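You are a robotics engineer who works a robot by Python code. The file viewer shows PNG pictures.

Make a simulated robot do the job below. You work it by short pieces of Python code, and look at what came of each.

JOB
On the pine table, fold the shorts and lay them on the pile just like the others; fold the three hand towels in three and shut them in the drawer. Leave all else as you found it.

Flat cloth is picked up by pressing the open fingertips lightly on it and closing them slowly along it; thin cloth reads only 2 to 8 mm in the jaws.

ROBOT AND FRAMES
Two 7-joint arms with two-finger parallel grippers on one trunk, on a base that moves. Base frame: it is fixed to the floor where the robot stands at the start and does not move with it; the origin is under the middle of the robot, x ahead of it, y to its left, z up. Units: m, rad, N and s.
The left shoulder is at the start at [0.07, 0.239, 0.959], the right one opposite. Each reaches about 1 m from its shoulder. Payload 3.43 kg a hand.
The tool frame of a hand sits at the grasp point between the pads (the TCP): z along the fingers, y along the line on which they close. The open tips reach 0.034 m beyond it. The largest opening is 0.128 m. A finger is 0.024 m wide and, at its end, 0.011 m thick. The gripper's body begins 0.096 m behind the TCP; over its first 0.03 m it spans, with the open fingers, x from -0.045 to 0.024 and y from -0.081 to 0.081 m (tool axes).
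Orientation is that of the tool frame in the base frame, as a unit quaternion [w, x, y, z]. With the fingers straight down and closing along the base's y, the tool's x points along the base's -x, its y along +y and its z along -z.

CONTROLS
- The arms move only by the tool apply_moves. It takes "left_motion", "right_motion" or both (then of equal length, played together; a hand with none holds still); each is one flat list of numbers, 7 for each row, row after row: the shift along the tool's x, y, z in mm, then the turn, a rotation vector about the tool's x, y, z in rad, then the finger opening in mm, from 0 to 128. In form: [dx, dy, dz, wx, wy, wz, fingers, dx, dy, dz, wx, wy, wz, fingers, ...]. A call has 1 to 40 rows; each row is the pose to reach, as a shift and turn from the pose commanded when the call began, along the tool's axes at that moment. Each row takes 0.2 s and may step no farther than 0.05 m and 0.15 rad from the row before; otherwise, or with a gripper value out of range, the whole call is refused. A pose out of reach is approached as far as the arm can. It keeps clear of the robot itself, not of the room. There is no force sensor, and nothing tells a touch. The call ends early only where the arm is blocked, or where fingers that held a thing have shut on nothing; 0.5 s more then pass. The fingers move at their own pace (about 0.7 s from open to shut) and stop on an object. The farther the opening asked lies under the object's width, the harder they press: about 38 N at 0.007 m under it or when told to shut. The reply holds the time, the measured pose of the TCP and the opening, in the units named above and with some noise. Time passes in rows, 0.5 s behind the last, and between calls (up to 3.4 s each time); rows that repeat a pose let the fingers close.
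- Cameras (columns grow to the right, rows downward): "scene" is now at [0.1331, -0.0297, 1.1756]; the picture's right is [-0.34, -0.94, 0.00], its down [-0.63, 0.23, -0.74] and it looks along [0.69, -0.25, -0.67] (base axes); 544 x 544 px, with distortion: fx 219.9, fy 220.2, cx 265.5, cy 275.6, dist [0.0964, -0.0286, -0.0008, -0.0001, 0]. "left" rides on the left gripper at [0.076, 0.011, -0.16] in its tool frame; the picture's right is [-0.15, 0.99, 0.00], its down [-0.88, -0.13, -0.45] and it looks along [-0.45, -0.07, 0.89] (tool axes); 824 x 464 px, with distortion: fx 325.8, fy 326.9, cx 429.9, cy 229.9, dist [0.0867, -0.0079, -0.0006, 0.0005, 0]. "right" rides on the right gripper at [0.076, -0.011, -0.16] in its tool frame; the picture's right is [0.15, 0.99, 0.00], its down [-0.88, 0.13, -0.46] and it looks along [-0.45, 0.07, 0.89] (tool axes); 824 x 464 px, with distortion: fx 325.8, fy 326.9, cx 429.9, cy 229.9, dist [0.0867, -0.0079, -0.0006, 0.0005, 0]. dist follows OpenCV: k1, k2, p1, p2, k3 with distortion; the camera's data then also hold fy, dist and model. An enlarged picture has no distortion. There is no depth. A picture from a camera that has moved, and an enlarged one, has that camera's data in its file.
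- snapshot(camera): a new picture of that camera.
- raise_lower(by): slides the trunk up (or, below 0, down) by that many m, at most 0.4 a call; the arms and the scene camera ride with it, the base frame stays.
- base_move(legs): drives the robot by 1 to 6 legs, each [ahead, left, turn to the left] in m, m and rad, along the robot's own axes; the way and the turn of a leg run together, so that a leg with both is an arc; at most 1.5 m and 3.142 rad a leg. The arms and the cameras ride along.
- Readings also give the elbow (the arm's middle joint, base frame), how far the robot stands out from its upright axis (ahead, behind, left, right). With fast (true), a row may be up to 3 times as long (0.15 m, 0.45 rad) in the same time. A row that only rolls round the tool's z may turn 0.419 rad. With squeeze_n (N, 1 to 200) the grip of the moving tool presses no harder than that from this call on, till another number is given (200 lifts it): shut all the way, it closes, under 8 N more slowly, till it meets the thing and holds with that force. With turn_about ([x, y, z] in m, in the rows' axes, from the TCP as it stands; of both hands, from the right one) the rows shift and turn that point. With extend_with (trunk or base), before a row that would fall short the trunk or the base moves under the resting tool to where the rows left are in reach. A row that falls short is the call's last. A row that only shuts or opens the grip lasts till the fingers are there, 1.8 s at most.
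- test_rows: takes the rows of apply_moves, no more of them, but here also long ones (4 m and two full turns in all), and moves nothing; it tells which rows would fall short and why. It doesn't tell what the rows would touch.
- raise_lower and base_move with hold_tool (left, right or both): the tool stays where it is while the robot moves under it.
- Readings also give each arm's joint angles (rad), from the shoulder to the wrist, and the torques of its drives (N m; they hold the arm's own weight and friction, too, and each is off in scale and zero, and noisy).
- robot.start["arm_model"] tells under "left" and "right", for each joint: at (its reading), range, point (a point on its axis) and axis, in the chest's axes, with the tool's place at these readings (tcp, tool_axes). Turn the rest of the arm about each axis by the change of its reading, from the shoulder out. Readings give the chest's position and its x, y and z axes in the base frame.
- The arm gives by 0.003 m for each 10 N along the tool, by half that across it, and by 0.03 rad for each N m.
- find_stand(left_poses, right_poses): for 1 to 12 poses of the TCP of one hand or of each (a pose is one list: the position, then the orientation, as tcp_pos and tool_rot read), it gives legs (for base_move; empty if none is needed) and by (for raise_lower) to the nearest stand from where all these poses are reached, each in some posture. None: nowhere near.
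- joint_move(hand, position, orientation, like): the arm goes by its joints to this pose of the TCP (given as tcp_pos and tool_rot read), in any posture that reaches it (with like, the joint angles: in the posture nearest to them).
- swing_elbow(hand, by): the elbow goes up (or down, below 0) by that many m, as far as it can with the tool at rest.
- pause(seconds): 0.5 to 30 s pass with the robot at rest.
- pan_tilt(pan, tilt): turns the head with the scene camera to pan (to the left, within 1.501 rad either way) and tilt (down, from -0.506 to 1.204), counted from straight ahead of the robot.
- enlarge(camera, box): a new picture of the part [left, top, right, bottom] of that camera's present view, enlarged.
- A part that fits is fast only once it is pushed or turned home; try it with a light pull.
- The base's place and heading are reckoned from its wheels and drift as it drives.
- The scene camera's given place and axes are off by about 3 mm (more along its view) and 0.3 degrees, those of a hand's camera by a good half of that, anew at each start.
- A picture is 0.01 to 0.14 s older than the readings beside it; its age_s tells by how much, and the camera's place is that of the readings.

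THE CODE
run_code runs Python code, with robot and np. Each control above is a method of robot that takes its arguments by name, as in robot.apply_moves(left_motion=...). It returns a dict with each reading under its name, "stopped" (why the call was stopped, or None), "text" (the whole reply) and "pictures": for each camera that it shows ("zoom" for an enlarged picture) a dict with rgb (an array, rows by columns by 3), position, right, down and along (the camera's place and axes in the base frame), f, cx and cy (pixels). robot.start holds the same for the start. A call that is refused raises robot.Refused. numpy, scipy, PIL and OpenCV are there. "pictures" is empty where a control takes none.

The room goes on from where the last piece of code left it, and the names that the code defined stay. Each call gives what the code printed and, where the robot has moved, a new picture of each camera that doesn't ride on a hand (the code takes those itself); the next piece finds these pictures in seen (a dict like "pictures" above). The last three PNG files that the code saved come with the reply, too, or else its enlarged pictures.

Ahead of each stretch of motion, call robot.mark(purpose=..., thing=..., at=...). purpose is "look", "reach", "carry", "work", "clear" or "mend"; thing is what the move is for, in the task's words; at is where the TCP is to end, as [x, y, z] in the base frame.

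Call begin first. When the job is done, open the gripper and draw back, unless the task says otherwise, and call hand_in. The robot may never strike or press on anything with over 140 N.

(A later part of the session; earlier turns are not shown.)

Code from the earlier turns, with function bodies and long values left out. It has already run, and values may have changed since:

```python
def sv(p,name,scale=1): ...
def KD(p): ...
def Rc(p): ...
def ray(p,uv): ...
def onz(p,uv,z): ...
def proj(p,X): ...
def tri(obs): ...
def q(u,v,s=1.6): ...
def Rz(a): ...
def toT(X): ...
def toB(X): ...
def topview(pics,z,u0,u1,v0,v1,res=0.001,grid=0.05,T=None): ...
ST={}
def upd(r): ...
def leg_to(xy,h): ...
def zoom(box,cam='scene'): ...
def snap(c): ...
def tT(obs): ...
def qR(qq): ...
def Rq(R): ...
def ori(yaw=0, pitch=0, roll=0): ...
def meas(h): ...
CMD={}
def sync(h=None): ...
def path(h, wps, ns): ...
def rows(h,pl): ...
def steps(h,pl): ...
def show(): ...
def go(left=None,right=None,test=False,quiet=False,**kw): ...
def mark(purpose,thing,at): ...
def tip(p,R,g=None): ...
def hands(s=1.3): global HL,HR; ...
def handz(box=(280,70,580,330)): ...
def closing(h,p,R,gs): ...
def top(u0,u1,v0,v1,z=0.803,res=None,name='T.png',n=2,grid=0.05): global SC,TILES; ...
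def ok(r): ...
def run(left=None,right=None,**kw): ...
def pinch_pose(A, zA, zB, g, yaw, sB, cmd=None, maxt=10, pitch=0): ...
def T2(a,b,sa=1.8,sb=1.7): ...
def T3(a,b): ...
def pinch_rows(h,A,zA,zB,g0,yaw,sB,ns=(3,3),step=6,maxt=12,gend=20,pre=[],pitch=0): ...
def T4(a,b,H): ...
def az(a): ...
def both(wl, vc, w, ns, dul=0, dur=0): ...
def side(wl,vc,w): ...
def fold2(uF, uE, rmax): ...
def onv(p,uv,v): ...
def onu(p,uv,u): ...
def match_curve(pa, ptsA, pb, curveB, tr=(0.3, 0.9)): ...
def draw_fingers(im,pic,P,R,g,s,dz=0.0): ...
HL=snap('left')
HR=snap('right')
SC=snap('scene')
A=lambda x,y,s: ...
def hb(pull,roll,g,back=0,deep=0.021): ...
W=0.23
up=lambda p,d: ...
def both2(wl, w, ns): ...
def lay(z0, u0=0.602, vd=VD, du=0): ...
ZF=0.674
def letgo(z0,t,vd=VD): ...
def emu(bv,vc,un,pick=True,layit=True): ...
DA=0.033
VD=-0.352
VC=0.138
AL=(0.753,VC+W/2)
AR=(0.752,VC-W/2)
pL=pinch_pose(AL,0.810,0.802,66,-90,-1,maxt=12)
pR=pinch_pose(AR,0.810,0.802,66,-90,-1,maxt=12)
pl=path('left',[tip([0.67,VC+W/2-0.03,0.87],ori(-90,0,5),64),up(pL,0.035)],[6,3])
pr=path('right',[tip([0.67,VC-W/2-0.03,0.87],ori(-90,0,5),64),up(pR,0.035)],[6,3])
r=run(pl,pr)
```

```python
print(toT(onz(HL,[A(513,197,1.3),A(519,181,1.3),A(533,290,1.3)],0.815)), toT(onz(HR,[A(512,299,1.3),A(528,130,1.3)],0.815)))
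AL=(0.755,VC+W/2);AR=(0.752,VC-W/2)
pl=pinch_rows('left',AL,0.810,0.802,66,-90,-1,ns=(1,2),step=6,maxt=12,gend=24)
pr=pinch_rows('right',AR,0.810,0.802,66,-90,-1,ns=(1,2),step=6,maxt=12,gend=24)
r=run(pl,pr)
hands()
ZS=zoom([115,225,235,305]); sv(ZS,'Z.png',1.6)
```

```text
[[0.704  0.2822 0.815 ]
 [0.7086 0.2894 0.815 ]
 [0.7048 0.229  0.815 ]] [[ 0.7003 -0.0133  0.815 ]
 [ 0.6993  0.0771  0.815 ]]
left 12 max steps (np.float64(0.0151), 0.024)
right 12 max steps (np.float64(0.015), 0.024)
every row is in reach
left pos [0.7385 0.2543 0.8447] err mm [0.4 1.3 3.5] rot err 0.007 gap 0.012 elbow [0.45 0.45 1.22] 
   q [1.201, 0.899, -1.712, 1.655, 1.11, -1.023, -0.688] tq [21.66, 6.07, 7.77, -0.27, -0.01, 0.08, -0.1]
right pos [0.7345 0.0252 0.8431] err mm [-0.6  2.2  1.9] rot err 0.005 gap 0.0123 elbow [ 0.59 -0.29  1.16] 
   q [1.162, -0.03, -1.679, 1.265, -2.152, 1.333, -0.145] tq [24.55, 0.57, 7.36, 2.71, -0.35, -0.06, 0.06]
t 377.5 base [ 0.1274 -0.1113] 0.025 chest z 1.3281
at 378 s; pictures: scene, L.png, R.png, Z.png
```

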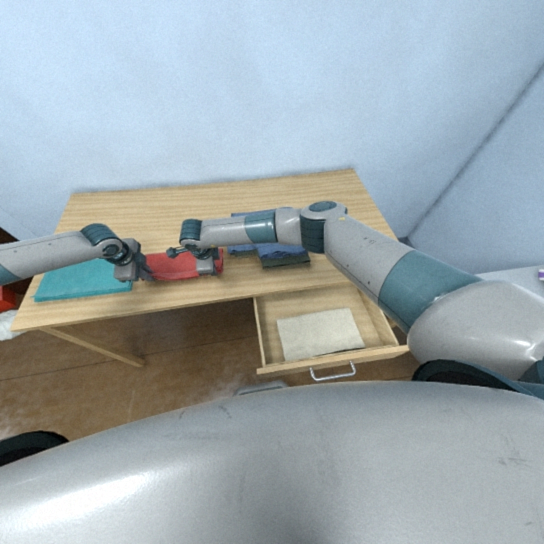

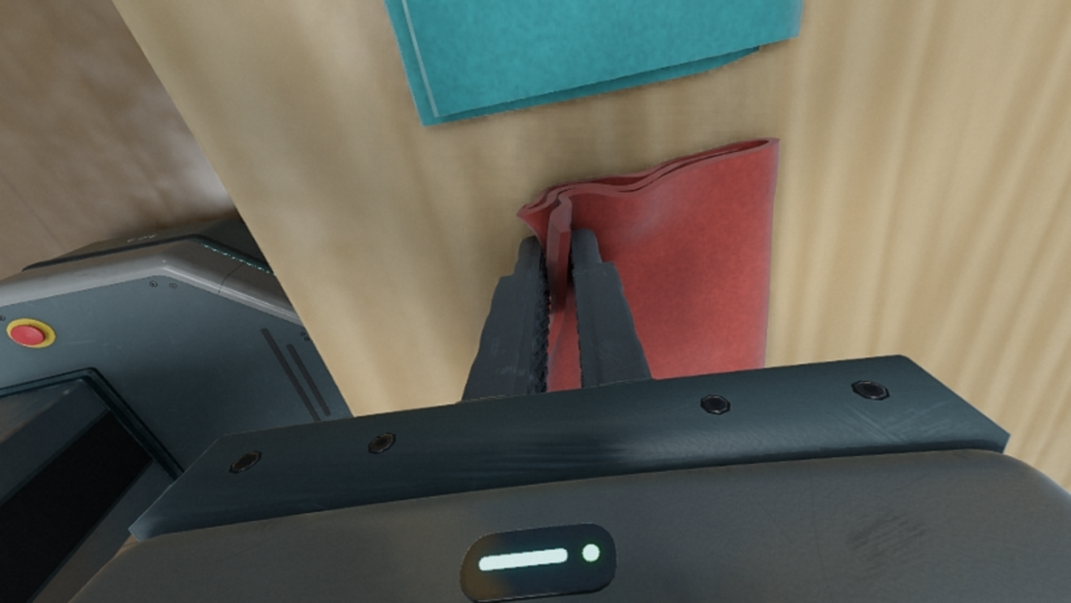

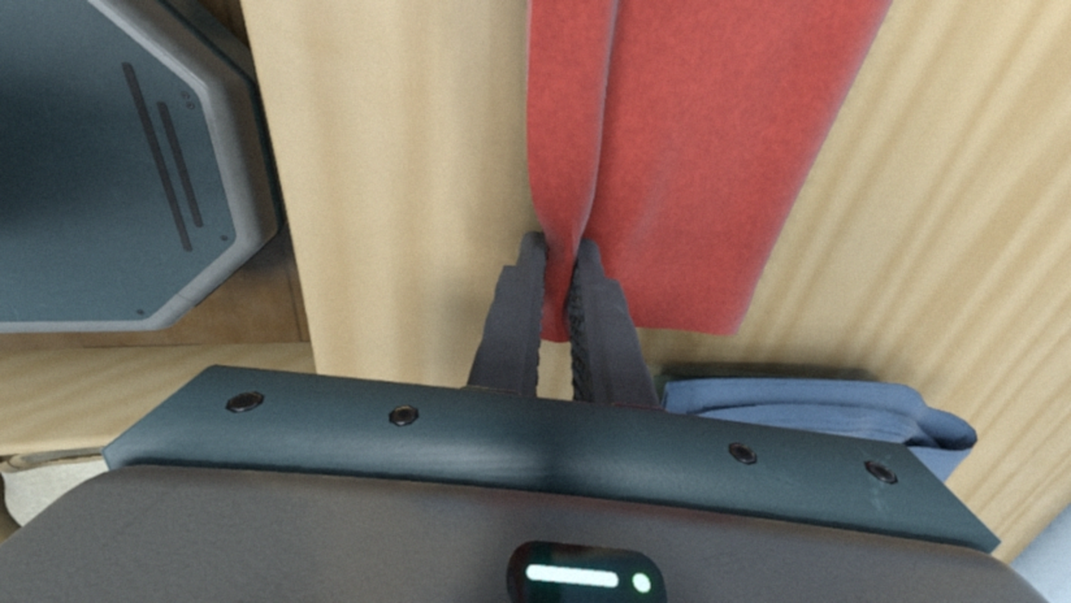

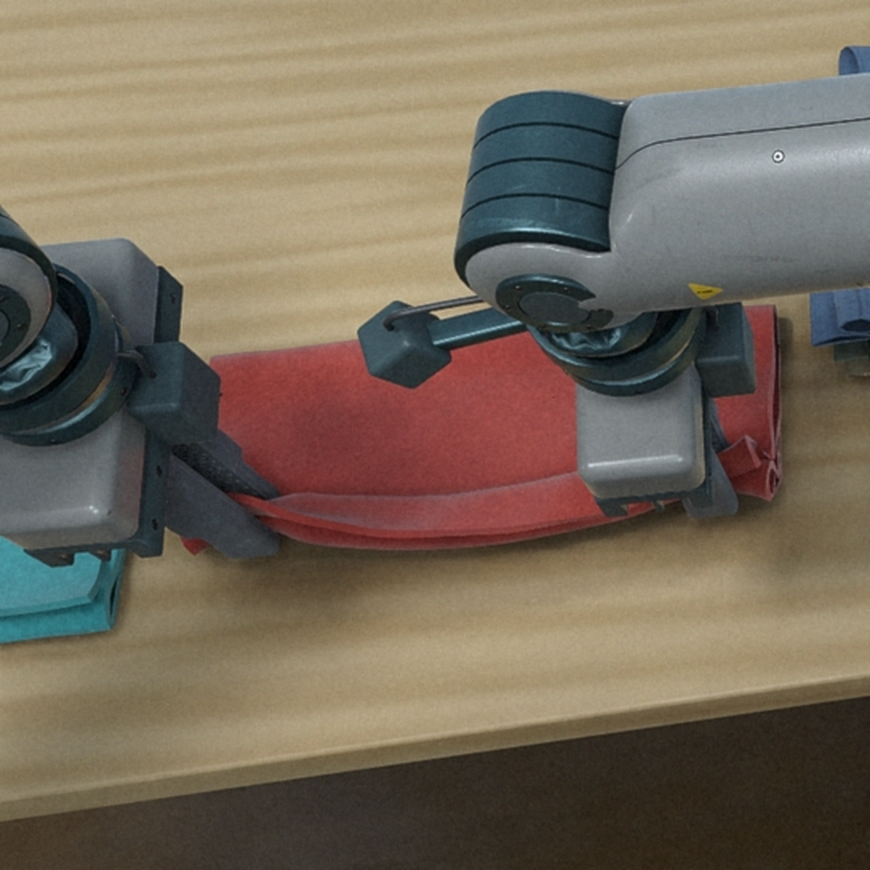

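```python
wl=[(0.75,VC,0.875,10,0,0),(0.72,VC,0.945,6,0,0),(0.635,VC-0.06,0.955,4,0,0.005),(0.585,-0.13,0.945,6,0,0.02),(0.578,VD+0.035,0.925,10,0,DA),(0.582,VD,0.875,16,0,DA)]
pl,pr=both2(wl,W,[3,3,4,6,6,3])
mark('carry','red hand towel',[0.47,VD,0.743])
r=run(pl,pr)
hands()
ZS=zoom([250,260,410,390]); sv(ZS,'Z.png',1.6)
```

```text
left 25 max steps (np.float64(0.0402), 0.035)
right 25 max steps (np.float64(0.0401), 0.035)
every row is in reach
left pos [ 0.5687 -0.2363  0.9081] err mm [-0.1  1.   0.4] rot err 0.005 gap 0.0115 elbow [0.59 0.09 1.18] 
   q [1.237, -0.054, -1.794, 1.852, 0.934, -1.581, 0.407] tq [26.75, -4.86, 11.34, 2.18, -0.17, -0.03, 0.01]
right pos [ 0.577  -0.4653  0.9085] err mm [0.5 1.9 0.8] rot err 0.004 gap 0.0109 elbow [ 0.35 -0.74  1.25] 
   q [1.068, 1.269, -1.637, 2.307, -2.339, 1.169, -0.365] tq [12.86, 11.5, 8.0, 4.54, -0.38, -0.28, 0.03]
t 384.0 base [ 0.1274 -0.1113] 0.025 chest z 1.3271
at 384 s; pictures: scene, L.png, R.png, Z.png
```

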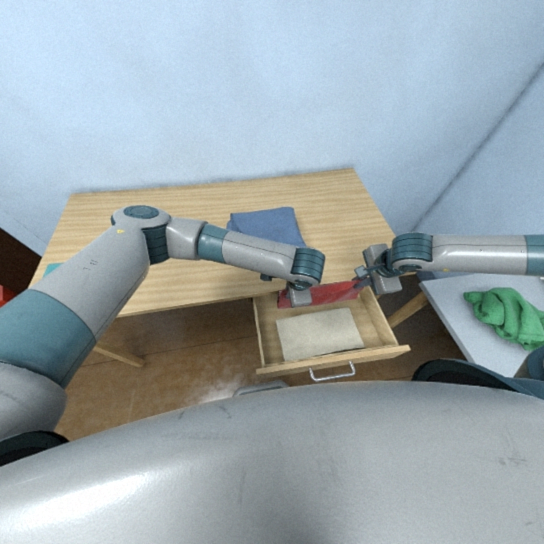

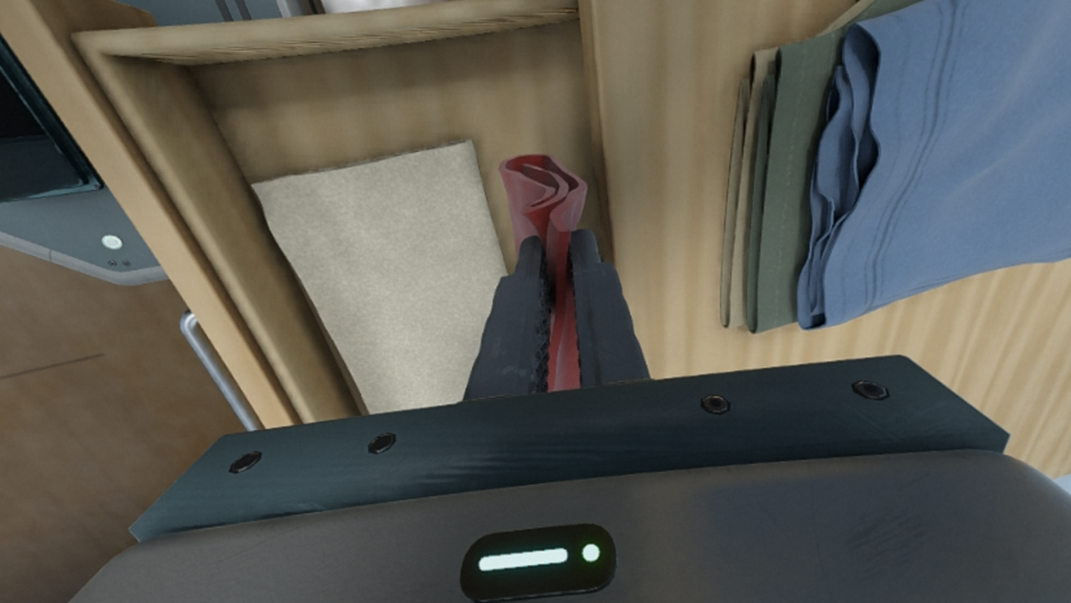

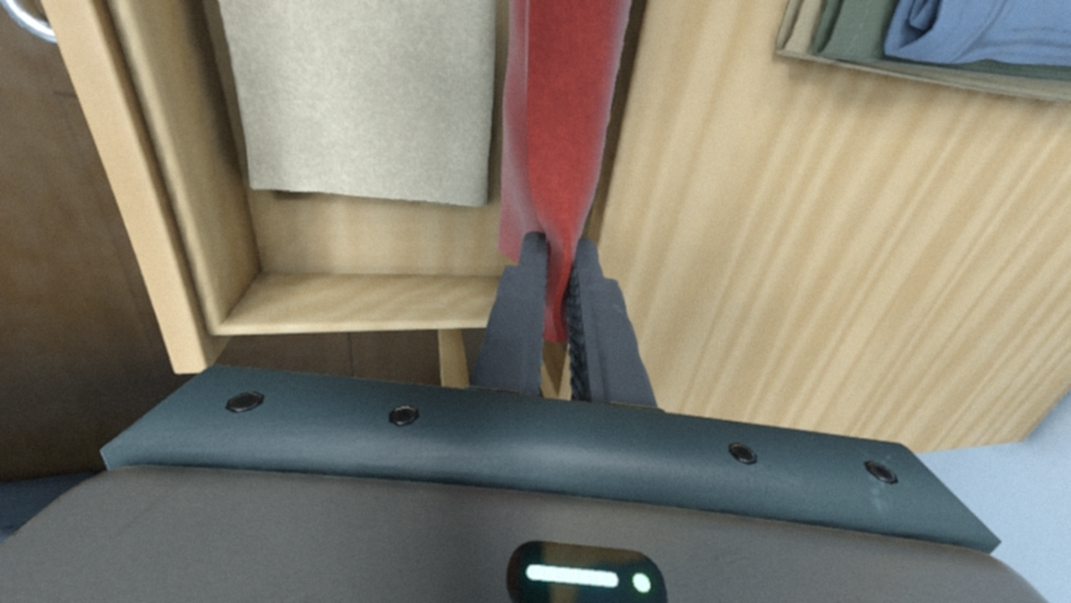

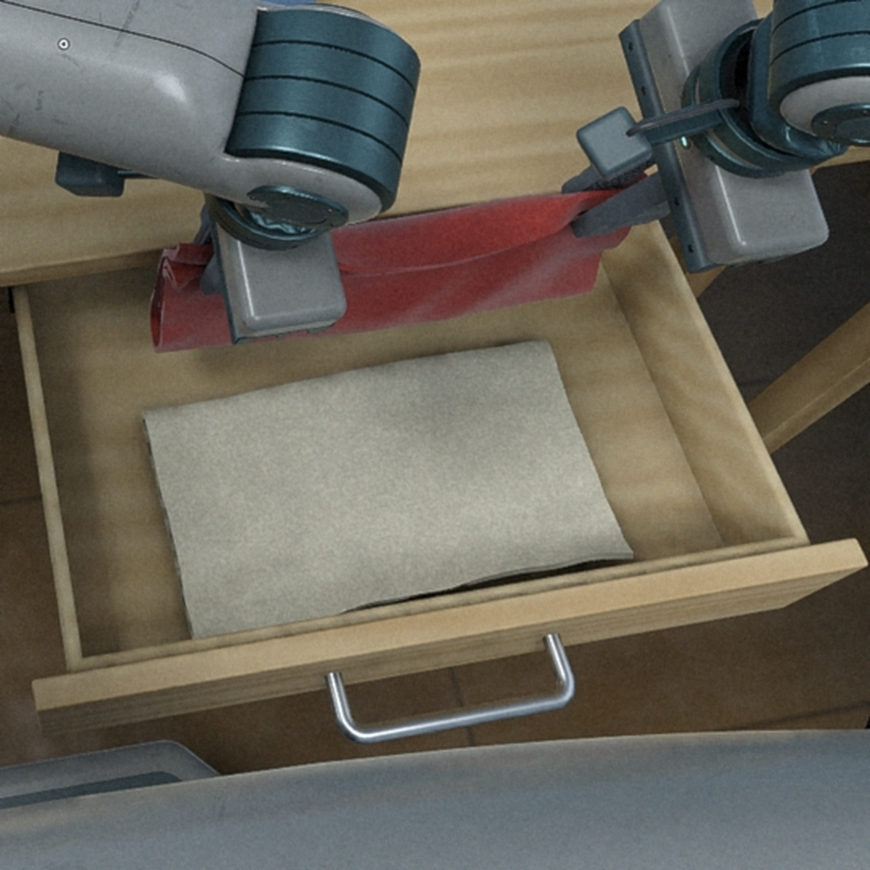

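```python
print(tT([(HL,A(471,141,1.3)),(ZS,A(143,411,1.6))]),tT([(HR,A(486,205,1.3)),(ZS,A(549,341,1.6))]),tT([(HR,A(252,188,1.3)),(ZS,A(633,556,1.6))]))
print('front wall',toT(onz(HL,[A(188,69,1.3)],ZF)),toT(onz(HR,[A(260,273,1.3)],ZF)))
z0=0.690;u0=0.590;t=u0-0.115
a=[(u0,VD,z0+0.134,20,0,DA),(u0-0.028,VD,z0+0.106,22,0,DA),(u0-0.072,VD,z0+0.066,20,0,DA),(u0-0.103,VD,z0+0.034,17,0,DA),(t,VD,z0+0.021,14,0,DA)]
b=[(t-0.014,VD,z0+0.021,8,40,DA)]
pl,pr=both2(a,W,[2,2,2,2,2])
sv_=dict(CMD); CMD['left']=pl[-1];CMD['right']=pr[-1]
ql,qr=both2(b,W,[3]); CMD.update(sv_)
r=go(pl+ql,pr+qr,test=True)
if ok(r):
    r=go(pl,pr)
    hands()
    ZS=zoom([250,260,410,390]); sv(ZS,'Z.png',1.6)
```

```text
(array([ 0.5605, -0.1962,  0.7044]), [0.0015, 0.0015]) (array([ 0.5718, -0.4885,  0.7179]), [0.0016, 0.0016]) (array([ 0.4182, -0.4931,  0.7206]), [0.0004, 0.0004])
front wall [[ 0.391  -0.1333  0.674 ]] [[ 0.4008 -0.578   0.674 ]]
left 13 max steps (np.float64(0.0296), 0.035)
right 13 max steps (np.float64(0.0296), 0.035)
every row is in reach
left pos [ 0.4629 -0.2359  0.745 ] err mm [-0.1  1.4  1. ] rot err 0.007 gap 0.0115 elbow [0.53 0.06 1.07] 
   q [0.949, -0.108, -2.044, 1.726, 0.658, -1.468, 0.543] tq [19.95, -9.41, 8.98, 3.79, 0.25, 0.06, -0.03]
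right pos [ 0.4713 -0.4656  0.7442] err mm [0.7 1.6 0.2] rot err 0.002 gap 0.0109 elbow [ 0.32 -0.73  1.17] 
   q [0.599, 1.18, -1.658, 2.157, -2.819, 0.991, -0.154] tq [7.91, 17.15, 4.63, 5.83, -0.09, -0.08, 0.01]
t 387.4 base [ 0.1274 -0.1113] 0.025 chest z 1.3273
at 387 s; pictures: scene, L.png, R.png, Z.png
```

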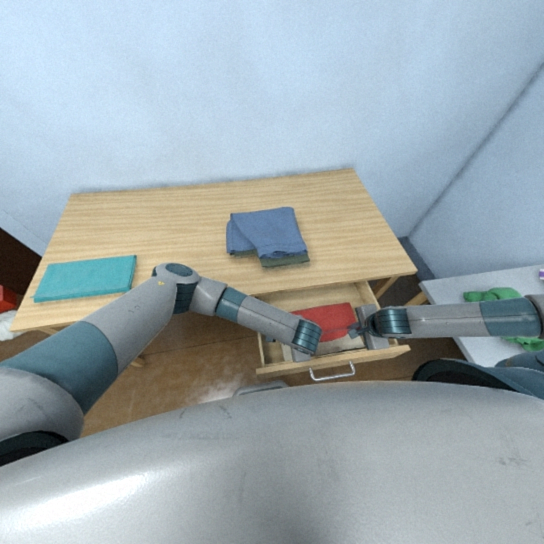

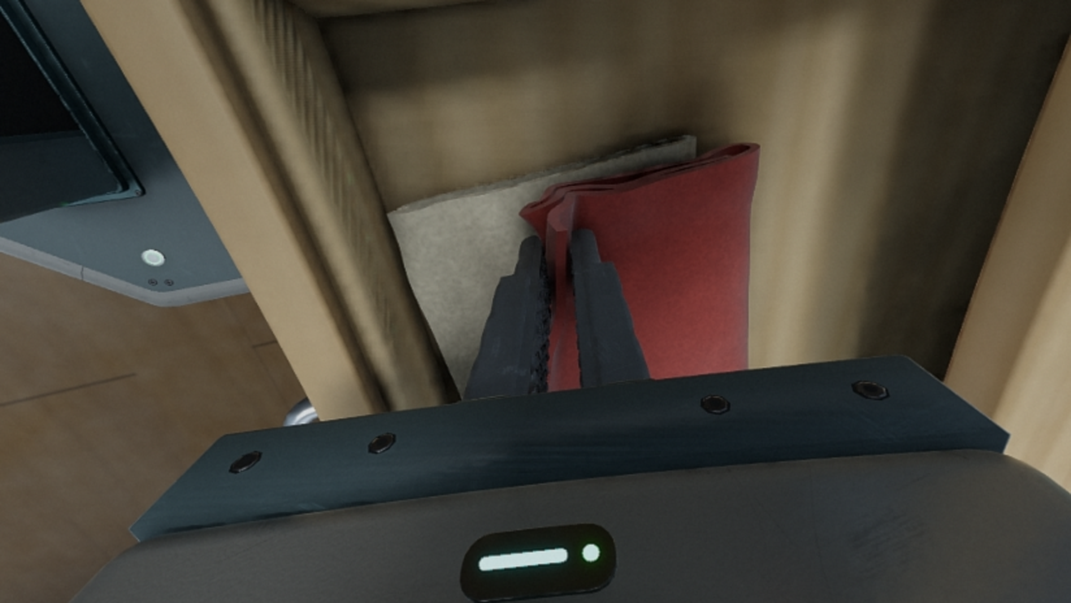

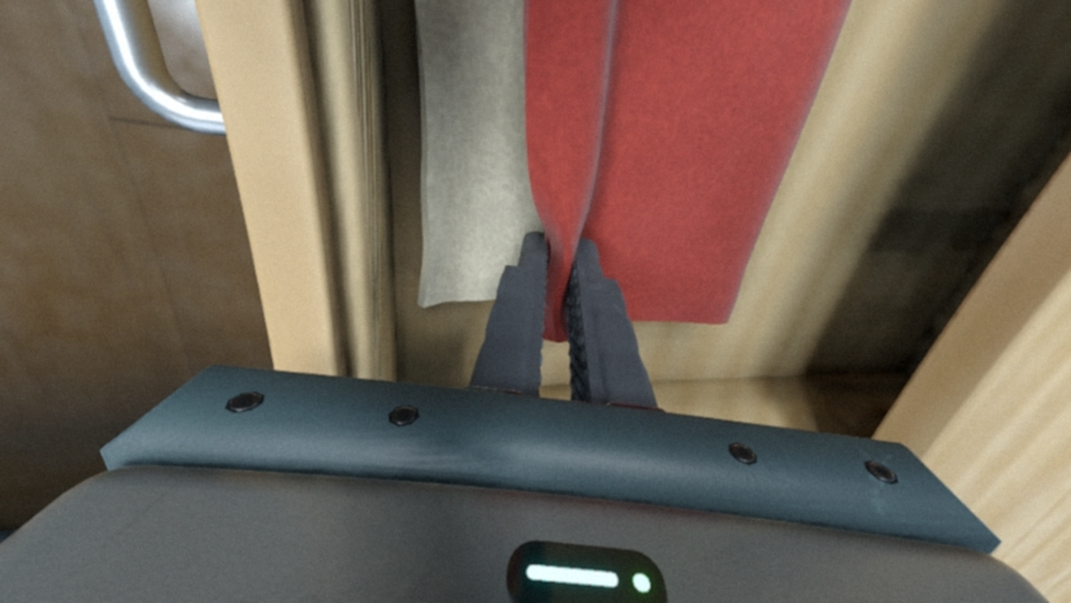

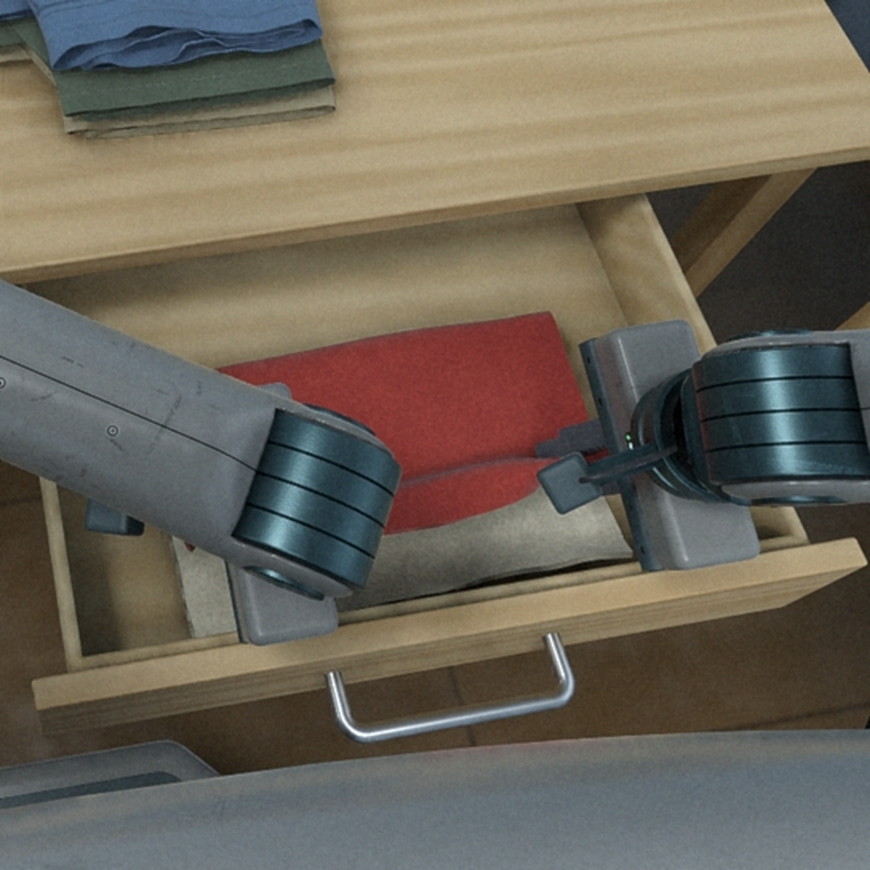

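```python
b=[(t-0.008,VD,z0+0.022,11,0,DA),(t-0.022,VD,z0+0.022,4,40,DA)]
ql,qr=both2(b,W,[1,3])
ql=[ql[0]]+[(p,R,g) for (p,R,_),g in zip(ql[1:],(22,31,40))]; qr=[qr[0]]+[(p,R,g) for (p,R,_),g in zip(qr[1:],(22,31,40))]
mark('clear','red hand towel',[t-0.022,VD,z0+0.056])
r=run(ql,qr)
hands()
ZS=zoom([250,260,410,390]); sv(ZS,'Z.png',1.6)
```

```text
left 4 max steps (np.float64(0.0064), 0.052)
right 4 max steps (np.float64(0.0064), 0.052)
every row is in reach
left pos [ 0.4466 -0.236   0.7461] err mm [-0.2  1.1  0.2] rot err 0.003 gap 0.0395 elbow [0.53 0.08 1.07] 
   q [0.944, -0.077, -1.976, 1.709, 0.822, -1.401, 0.438] tq [21.38, -8.92, 10.23, 3.46, 0.18, 0.1, -0.06]
right pos [ 0.4548 -0.4657  0.7458] err mm [ 0.4  1.3 -0.1] rot err 0.003 gap 0.04 elbow [ 0.33 -0.73  1.17] 
   q [0.674, 1.171, -1.676, 2.14, -2.545, 1.03, -0.297] tq [10.2, 16.07, 5.64, 6.52, 0.03, -0.08, 0.06]
t 388.8 base [ 0.1274 -0.1113] 0.025 chest z 1.3273
at 389 s; pictures: scene, L.png, R.png, Z.png
```

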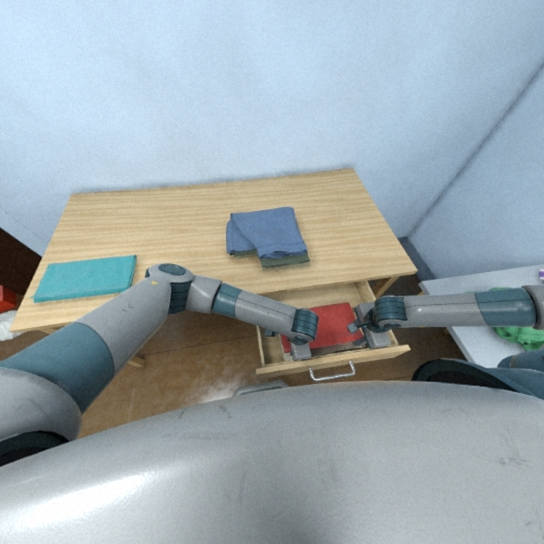

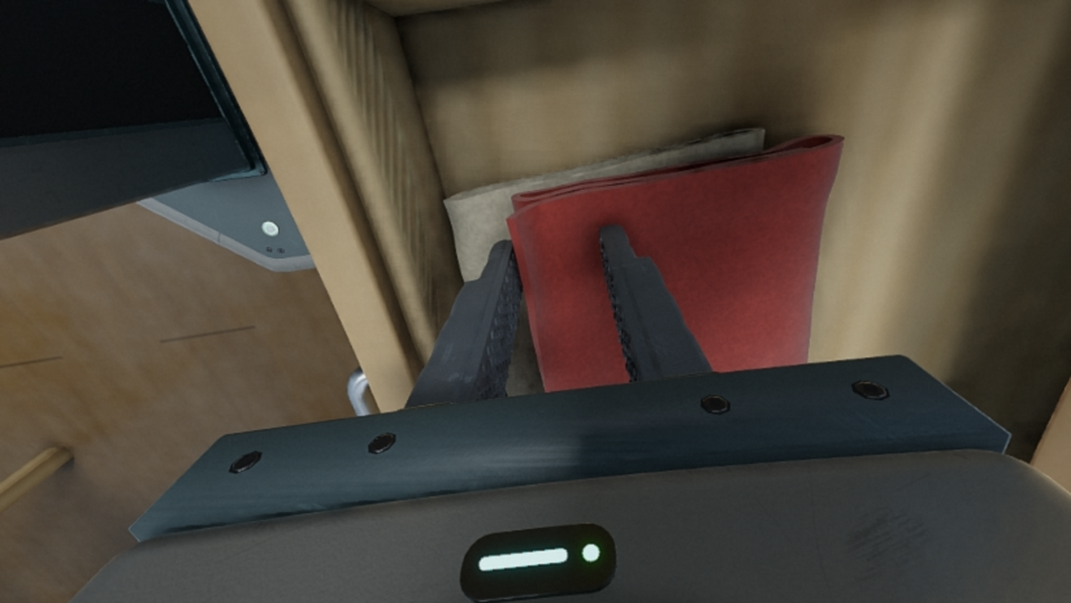

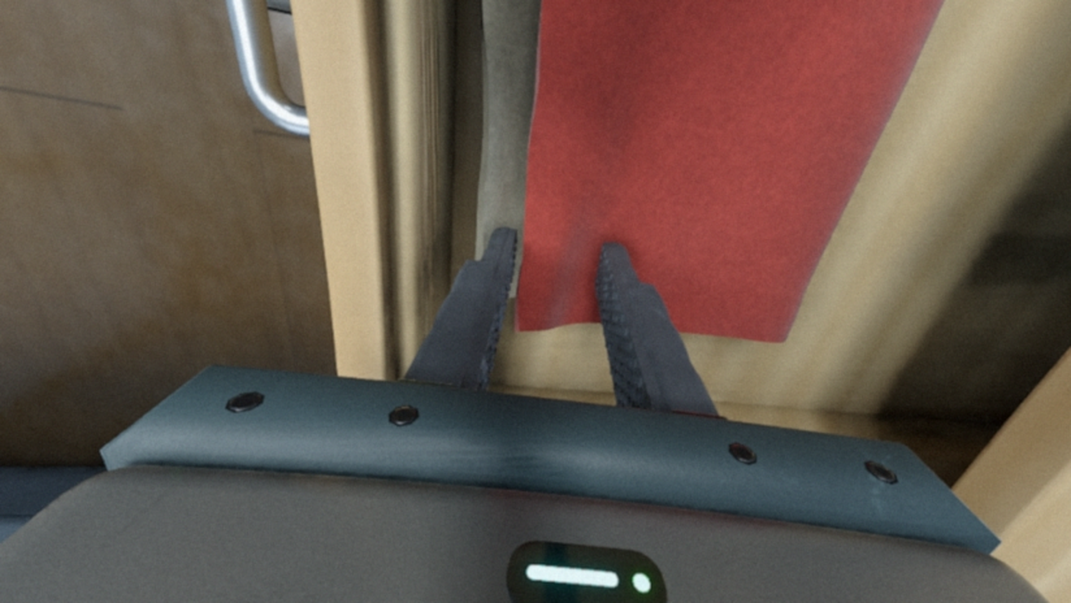

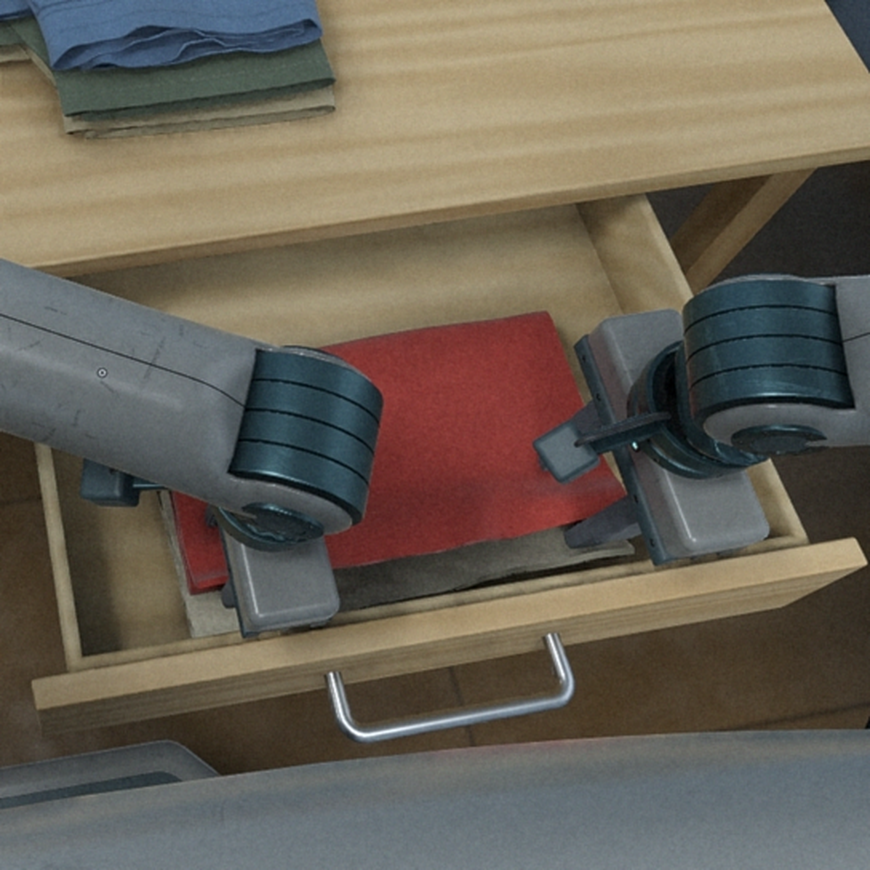

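```python
tt=t-0.022
ql,qr=both2([(tt-0.001,VD,z0+0.05,1,40,DA),(tt+0.012,VD,0.80,0,44,DA),(0.53,VD+0.07,0.865,2,52,DA)],W,[2,2,4])
mark('clear','red hand towel',[0.53,VD+0.07,0.90])
r=run(ql,qr)
hands()
top(0.33,0.72,-0.65,-0.08,z=0.712,name='T2.png')
```

```text
left 8 max steps (np.float64(0.0357), 0.026)
right 8 max steps (np.float64(0.0357), 0.026)
every row is in reach
left pos [ 0.5249 -0.1651  0.8993] err mm [-0.1  2.   0.3] rot err 0.005 gap 0.0526 elbow [0.59 0.17 1.17] 
   q [1.206, 0.129, -1.759, 1.993, 1.107, -1.522, 0.349] tq [26.33, -3.67, 11.29, 2.31, 0.1, 0.11, 0.02]
right pos [ 0.5328 -0.3954  0.8992] err mm [0.2 1.6 0.2] rot err 0.002 gap 0.0532 elbow [ 0.41 -0.7   1.2 ] 
   q [1.0, 1.082, -1.534, 2.323, -2.128, 1.408, -0.293] tq [14.6, 11.25, 7.55, 4.78, -0.07, -0.19, 0.06]
t 391.4 base [ 0.1274 -0.1114] 0.025 chest z 1.3275
at 391 s; pictures: scene, L.png, R.png, T2.png
```

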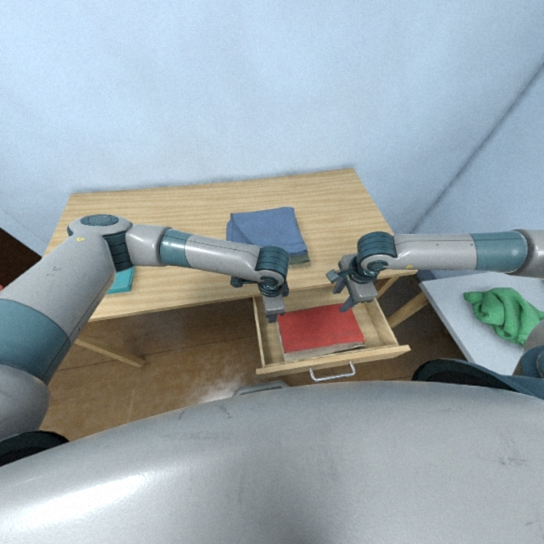

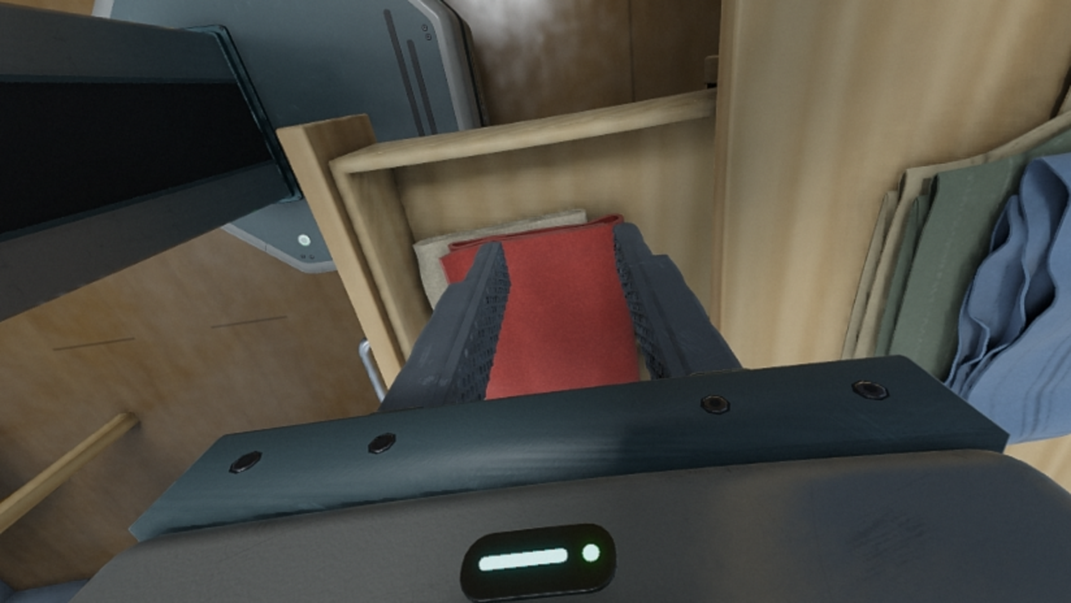

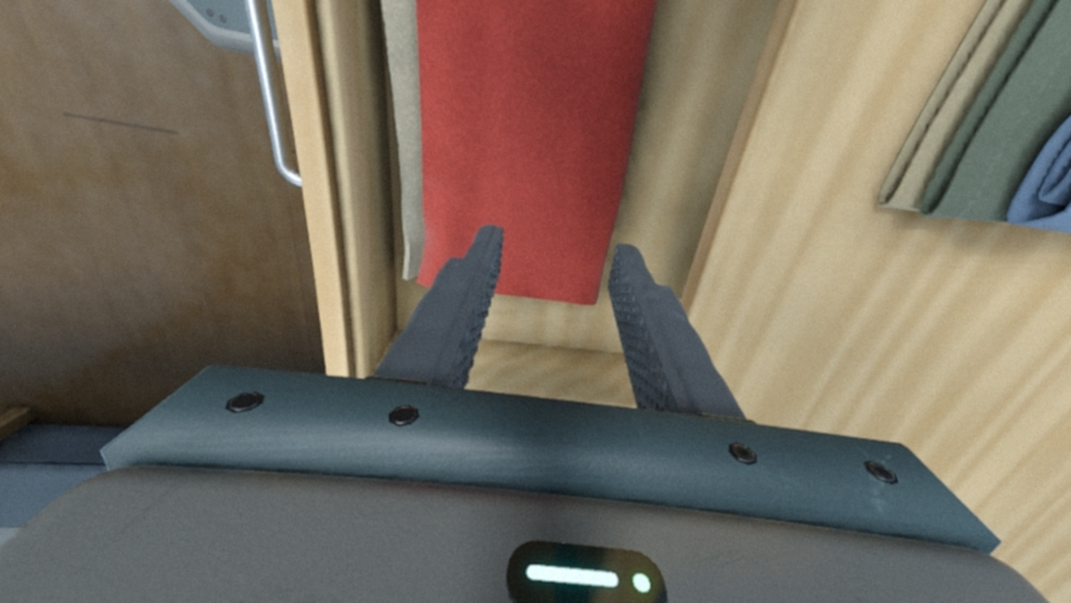

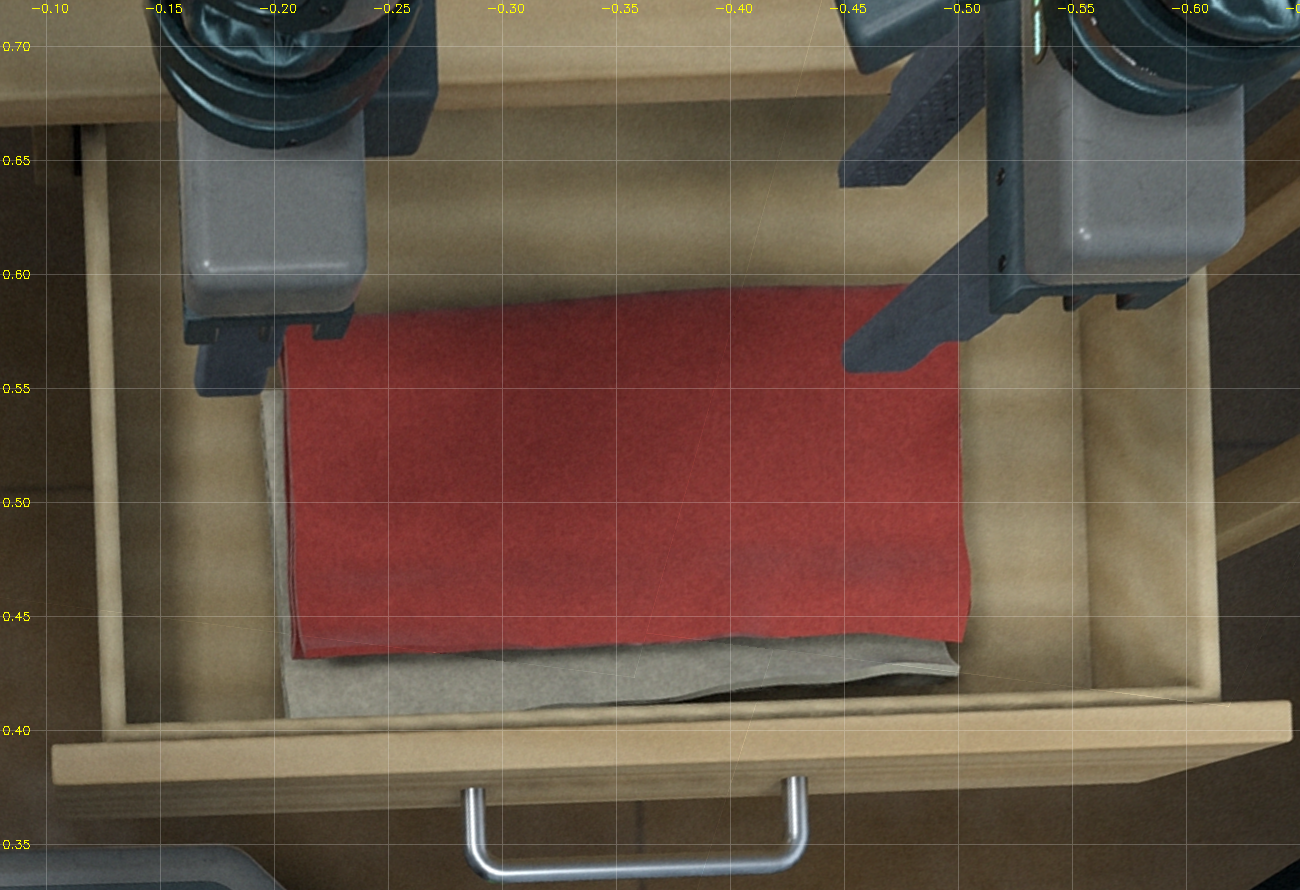

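```python
mark('reach','teal hand towel',[0.70,0.467,0.85])
r=upd(robot.base_move(legs=[[0,0.33,0]])); print(r['stopped']); sync(); show()
top(0.55,0.95,0.2,0.75,z=0.808,grid=0.05,name='T1.png')
```

```text
None
left pos [0.5179 0.1615 0.8993] err mm [0. 0. 0.] rot err 0.000 gap 0.0526 elbow [0.58 0.49 1.17] 
   q [1.206, 0.129, -1.759, 1.993, 1.107, -1.522, 0.351] tq [26.57, -5.24, 11.78, 2.29, 0.1, 0.16, -0.04]
right pos [ 0.5262 -0.0688  0.8995] err mm [0. 0. 0.] rot err 0.000 gap 0.0532 elbow [ 0.4  -0.38  1.2 ] 
   q [1.0, 1.082, -1.534, 2.323, -2.128, 1.408, -0.293] tq [14.36, 11.99, 7.32, 4.61, -0.05, -0.23, -0.01]
t 394.1 base [0.1152 0.2127] 0.027 chest z 1.3275
at 394 s; pictures: scene, T1.png
```

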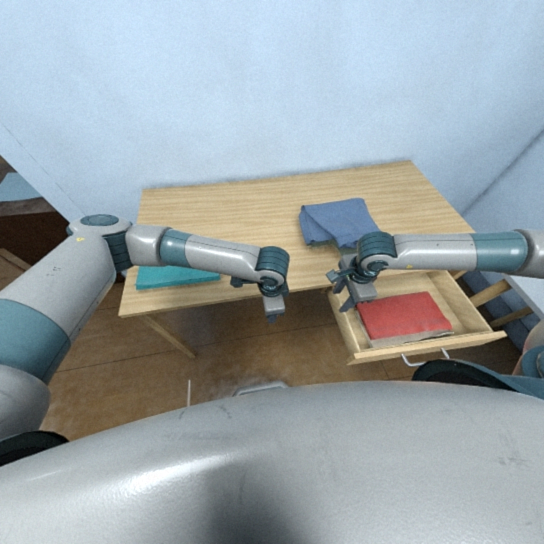

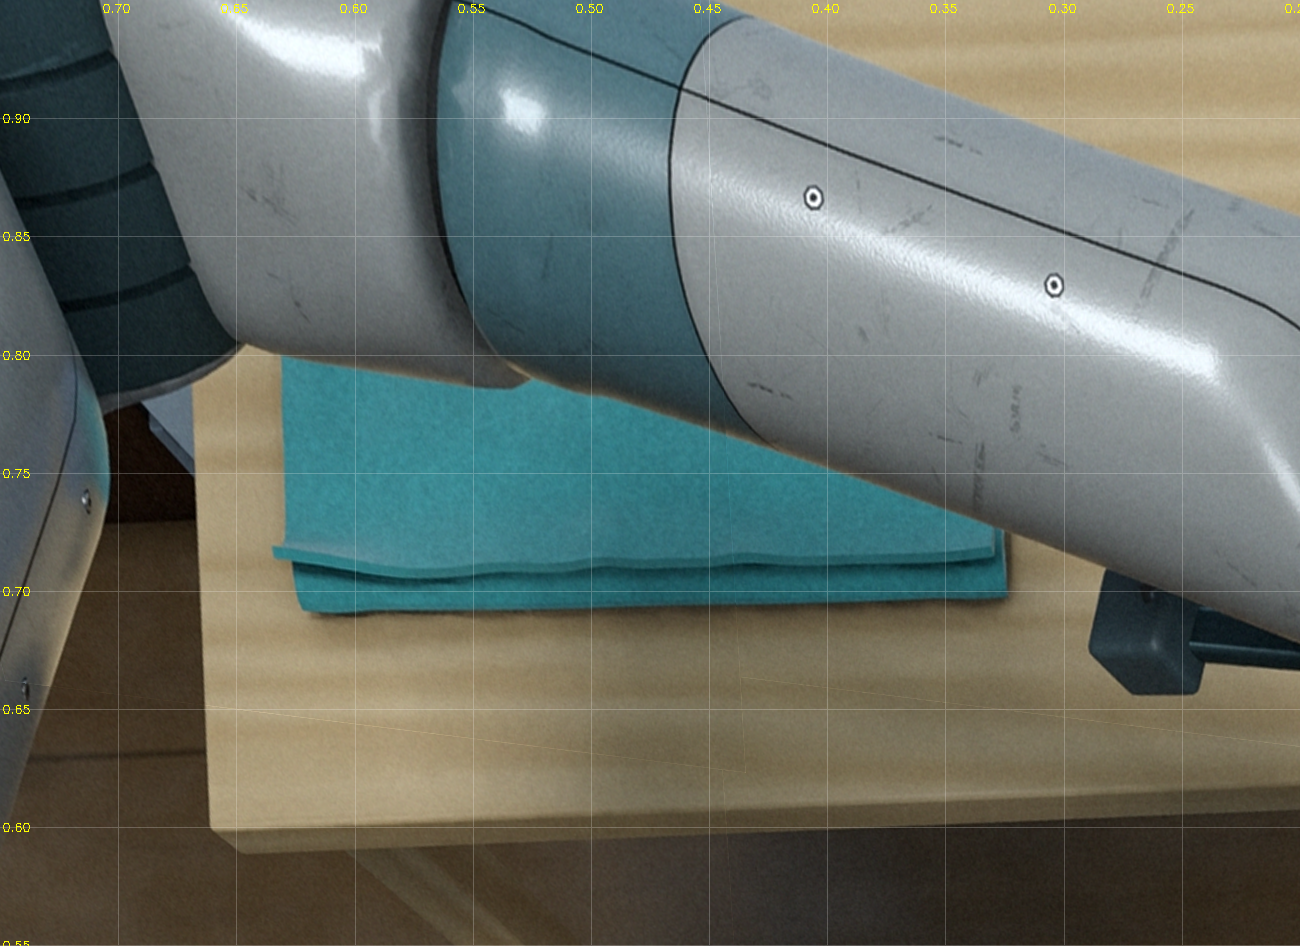

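```python
VC=0.474
AL=(0.746,VC+W/2);AR=(0.750,VC-W/2)
YT=-90+1.2
pL=pinch_pose(AL,0.810,0.802,66,YT,-1,maxt=12);pR=pinch_pose(AR,0.810,0.802,66,YT,-1,maxt=12)
pl=path('left',[tip([0.68,VC+W/2-0.05,0.87],ori(YT,0,5),64),up(pL,0.035)],[12,3])
pr=path('right',[tip([0.685,VC-W/2-0.05,0.87],ori(YT,0,5),64),up(pR,0.035)],[12,3])
mark('reach','teal hand towel',pL[0])
r=run(pl,pr)
hands()
```

```text
left 15 max steps (np.float64(0.045), 0.011)
right 15 max steps (np.float64(0.045), 0.011)
every row is in reach
left pos [0.71   0.5885 0.8744] err mm [ 0.9  0.2 -0.3] rot err 0.003 gap 0.0647 elbow [0.44 0.79 1.25] 
   q [1.299, 0.932, -1.772, 1.714, 1.229, -1.103, -0.691] tq [25.46, 6.21, 11.98, 0.69, -0.03, 0.21, -0.12]
right pos [0.7133 0.359  0.8752] err mm [0.1 0.8 0.5] rot err 0.004 gap 0.065 elbow [0.58 0.04 1.15] 
   q [1.129, -0.031, -1.522, 1.297, -2.135, 1.484, -0.223] tq [25.51, -0.6, 8.39, 4.48, -0.17, -0.23, 0.06]
t 397.7 base [0.1152 0.2127] 0.027 chest z 1.3275
at 398 s; pictures: scene, L.png, R.png
```

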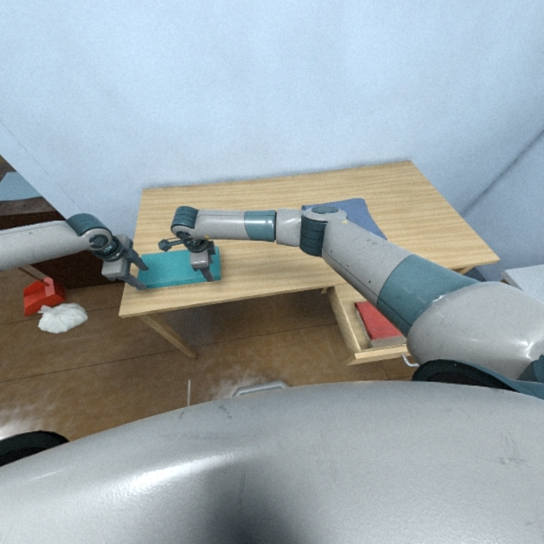

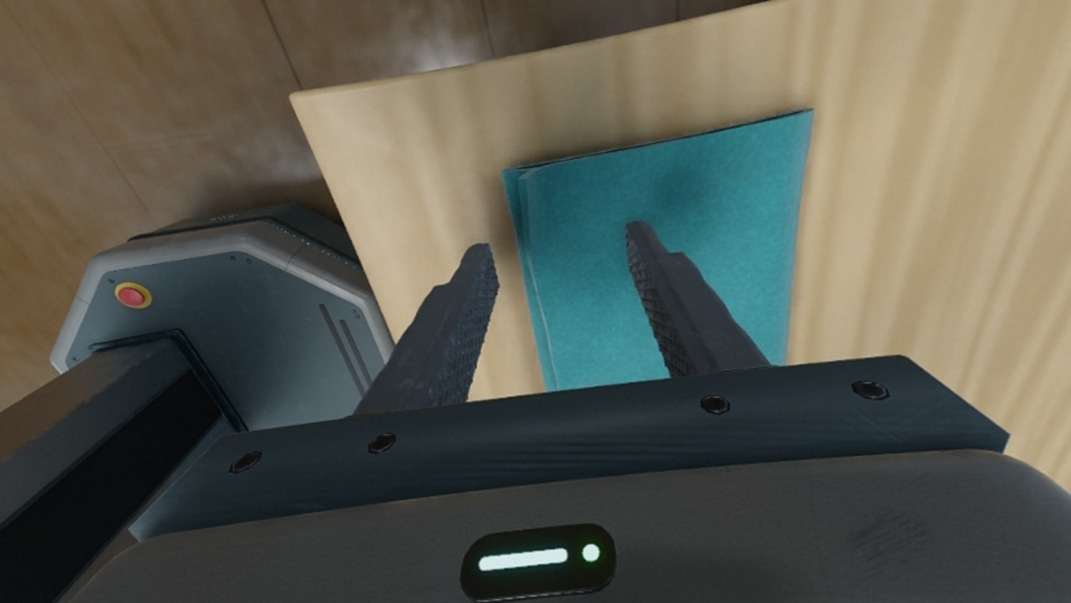

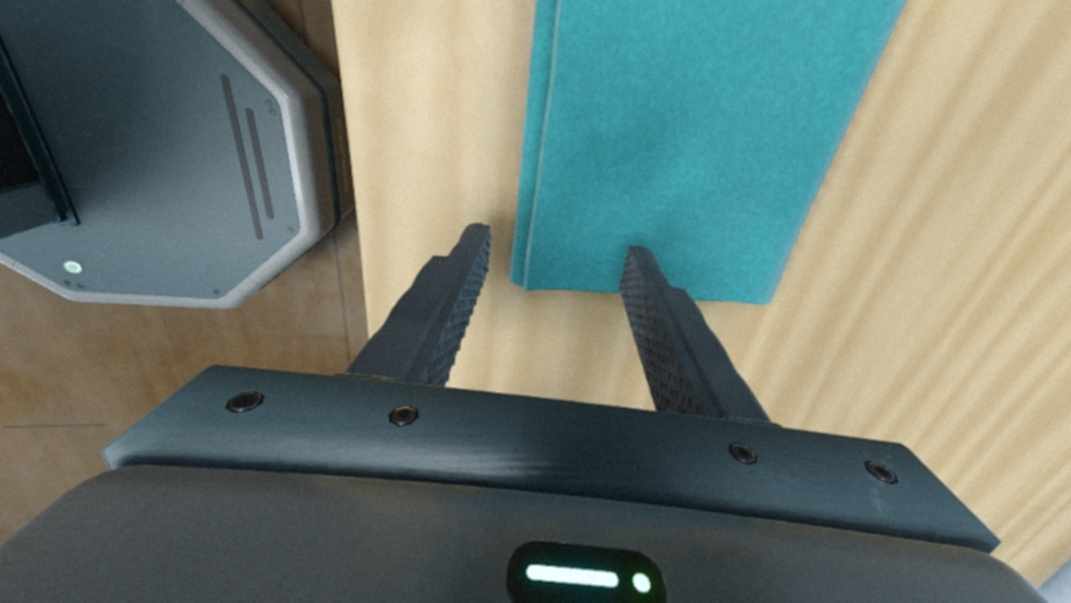

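```python
print(toT(onz(HL,[A(503,172,1.3),A(524,290,1.3),A(534,290,1.3)],0.812)), toT(onz(HR,[A(511,281,1.3),A(524,287,1.3)],0.812)))
pl=pinch_rows('left',AL,0.810,0.802,66,YT,-1,ns=(1,2),step=6,maxt=12,gend=24)
pr=pinch_rows('right',AR,0.810,0.802,66,YT,-1,ns=(1,2),step=6,maxt=12,gend=24)
r=run(pl,pr)
hands()
ZS=zoom([115,225,235,305]); sv(ZS,'Z.png',1.6)
```

```text
[[0.695  0.627  0.812 ]
 [0.6945 0.5611 0.812 ]
 [0.7002 0.5601 0.812 ]] [[0.6973 0.33   0.812 ]
 [0.7052 0.327  0.812 ]]
left 12 max steps (np.float64(0.015), 0.024)
right 12 max steps (np.float64(0.015), 0.024)
every row is in reach
left pos [0.7289 0.5888 0.8427] err mm [-0.2  0.2  1.5] rot err 0.007 gap 0.0123 elbow [0.45 0.78 1.23] 
   q [1.248, 0.904, -1.789, 1.653, 1.129, -0.986, -0.66] tq [24.17, 7.1, 10.11, 0.34, -0.13, 0.24, -0.04]
right pos [0.733  0.3604 0.8443] err mm [-0.2  1.7  3.1] rot err 0.004 gap 0.0084 elbow [0.57 0.04 1.14] 
   q [1.103, -0.045, -1.571, 1.232, -2.232, 1.386, -0.225] tq [23.93, 0.45, 6.9, 2.71, -0.41, -0.01, 0.03]
t 400.7 base [0.1152 0.2127] 0.027 chest z 1.3274
at 401 s; pictures: scene, L.png, R.png, Z.png
```

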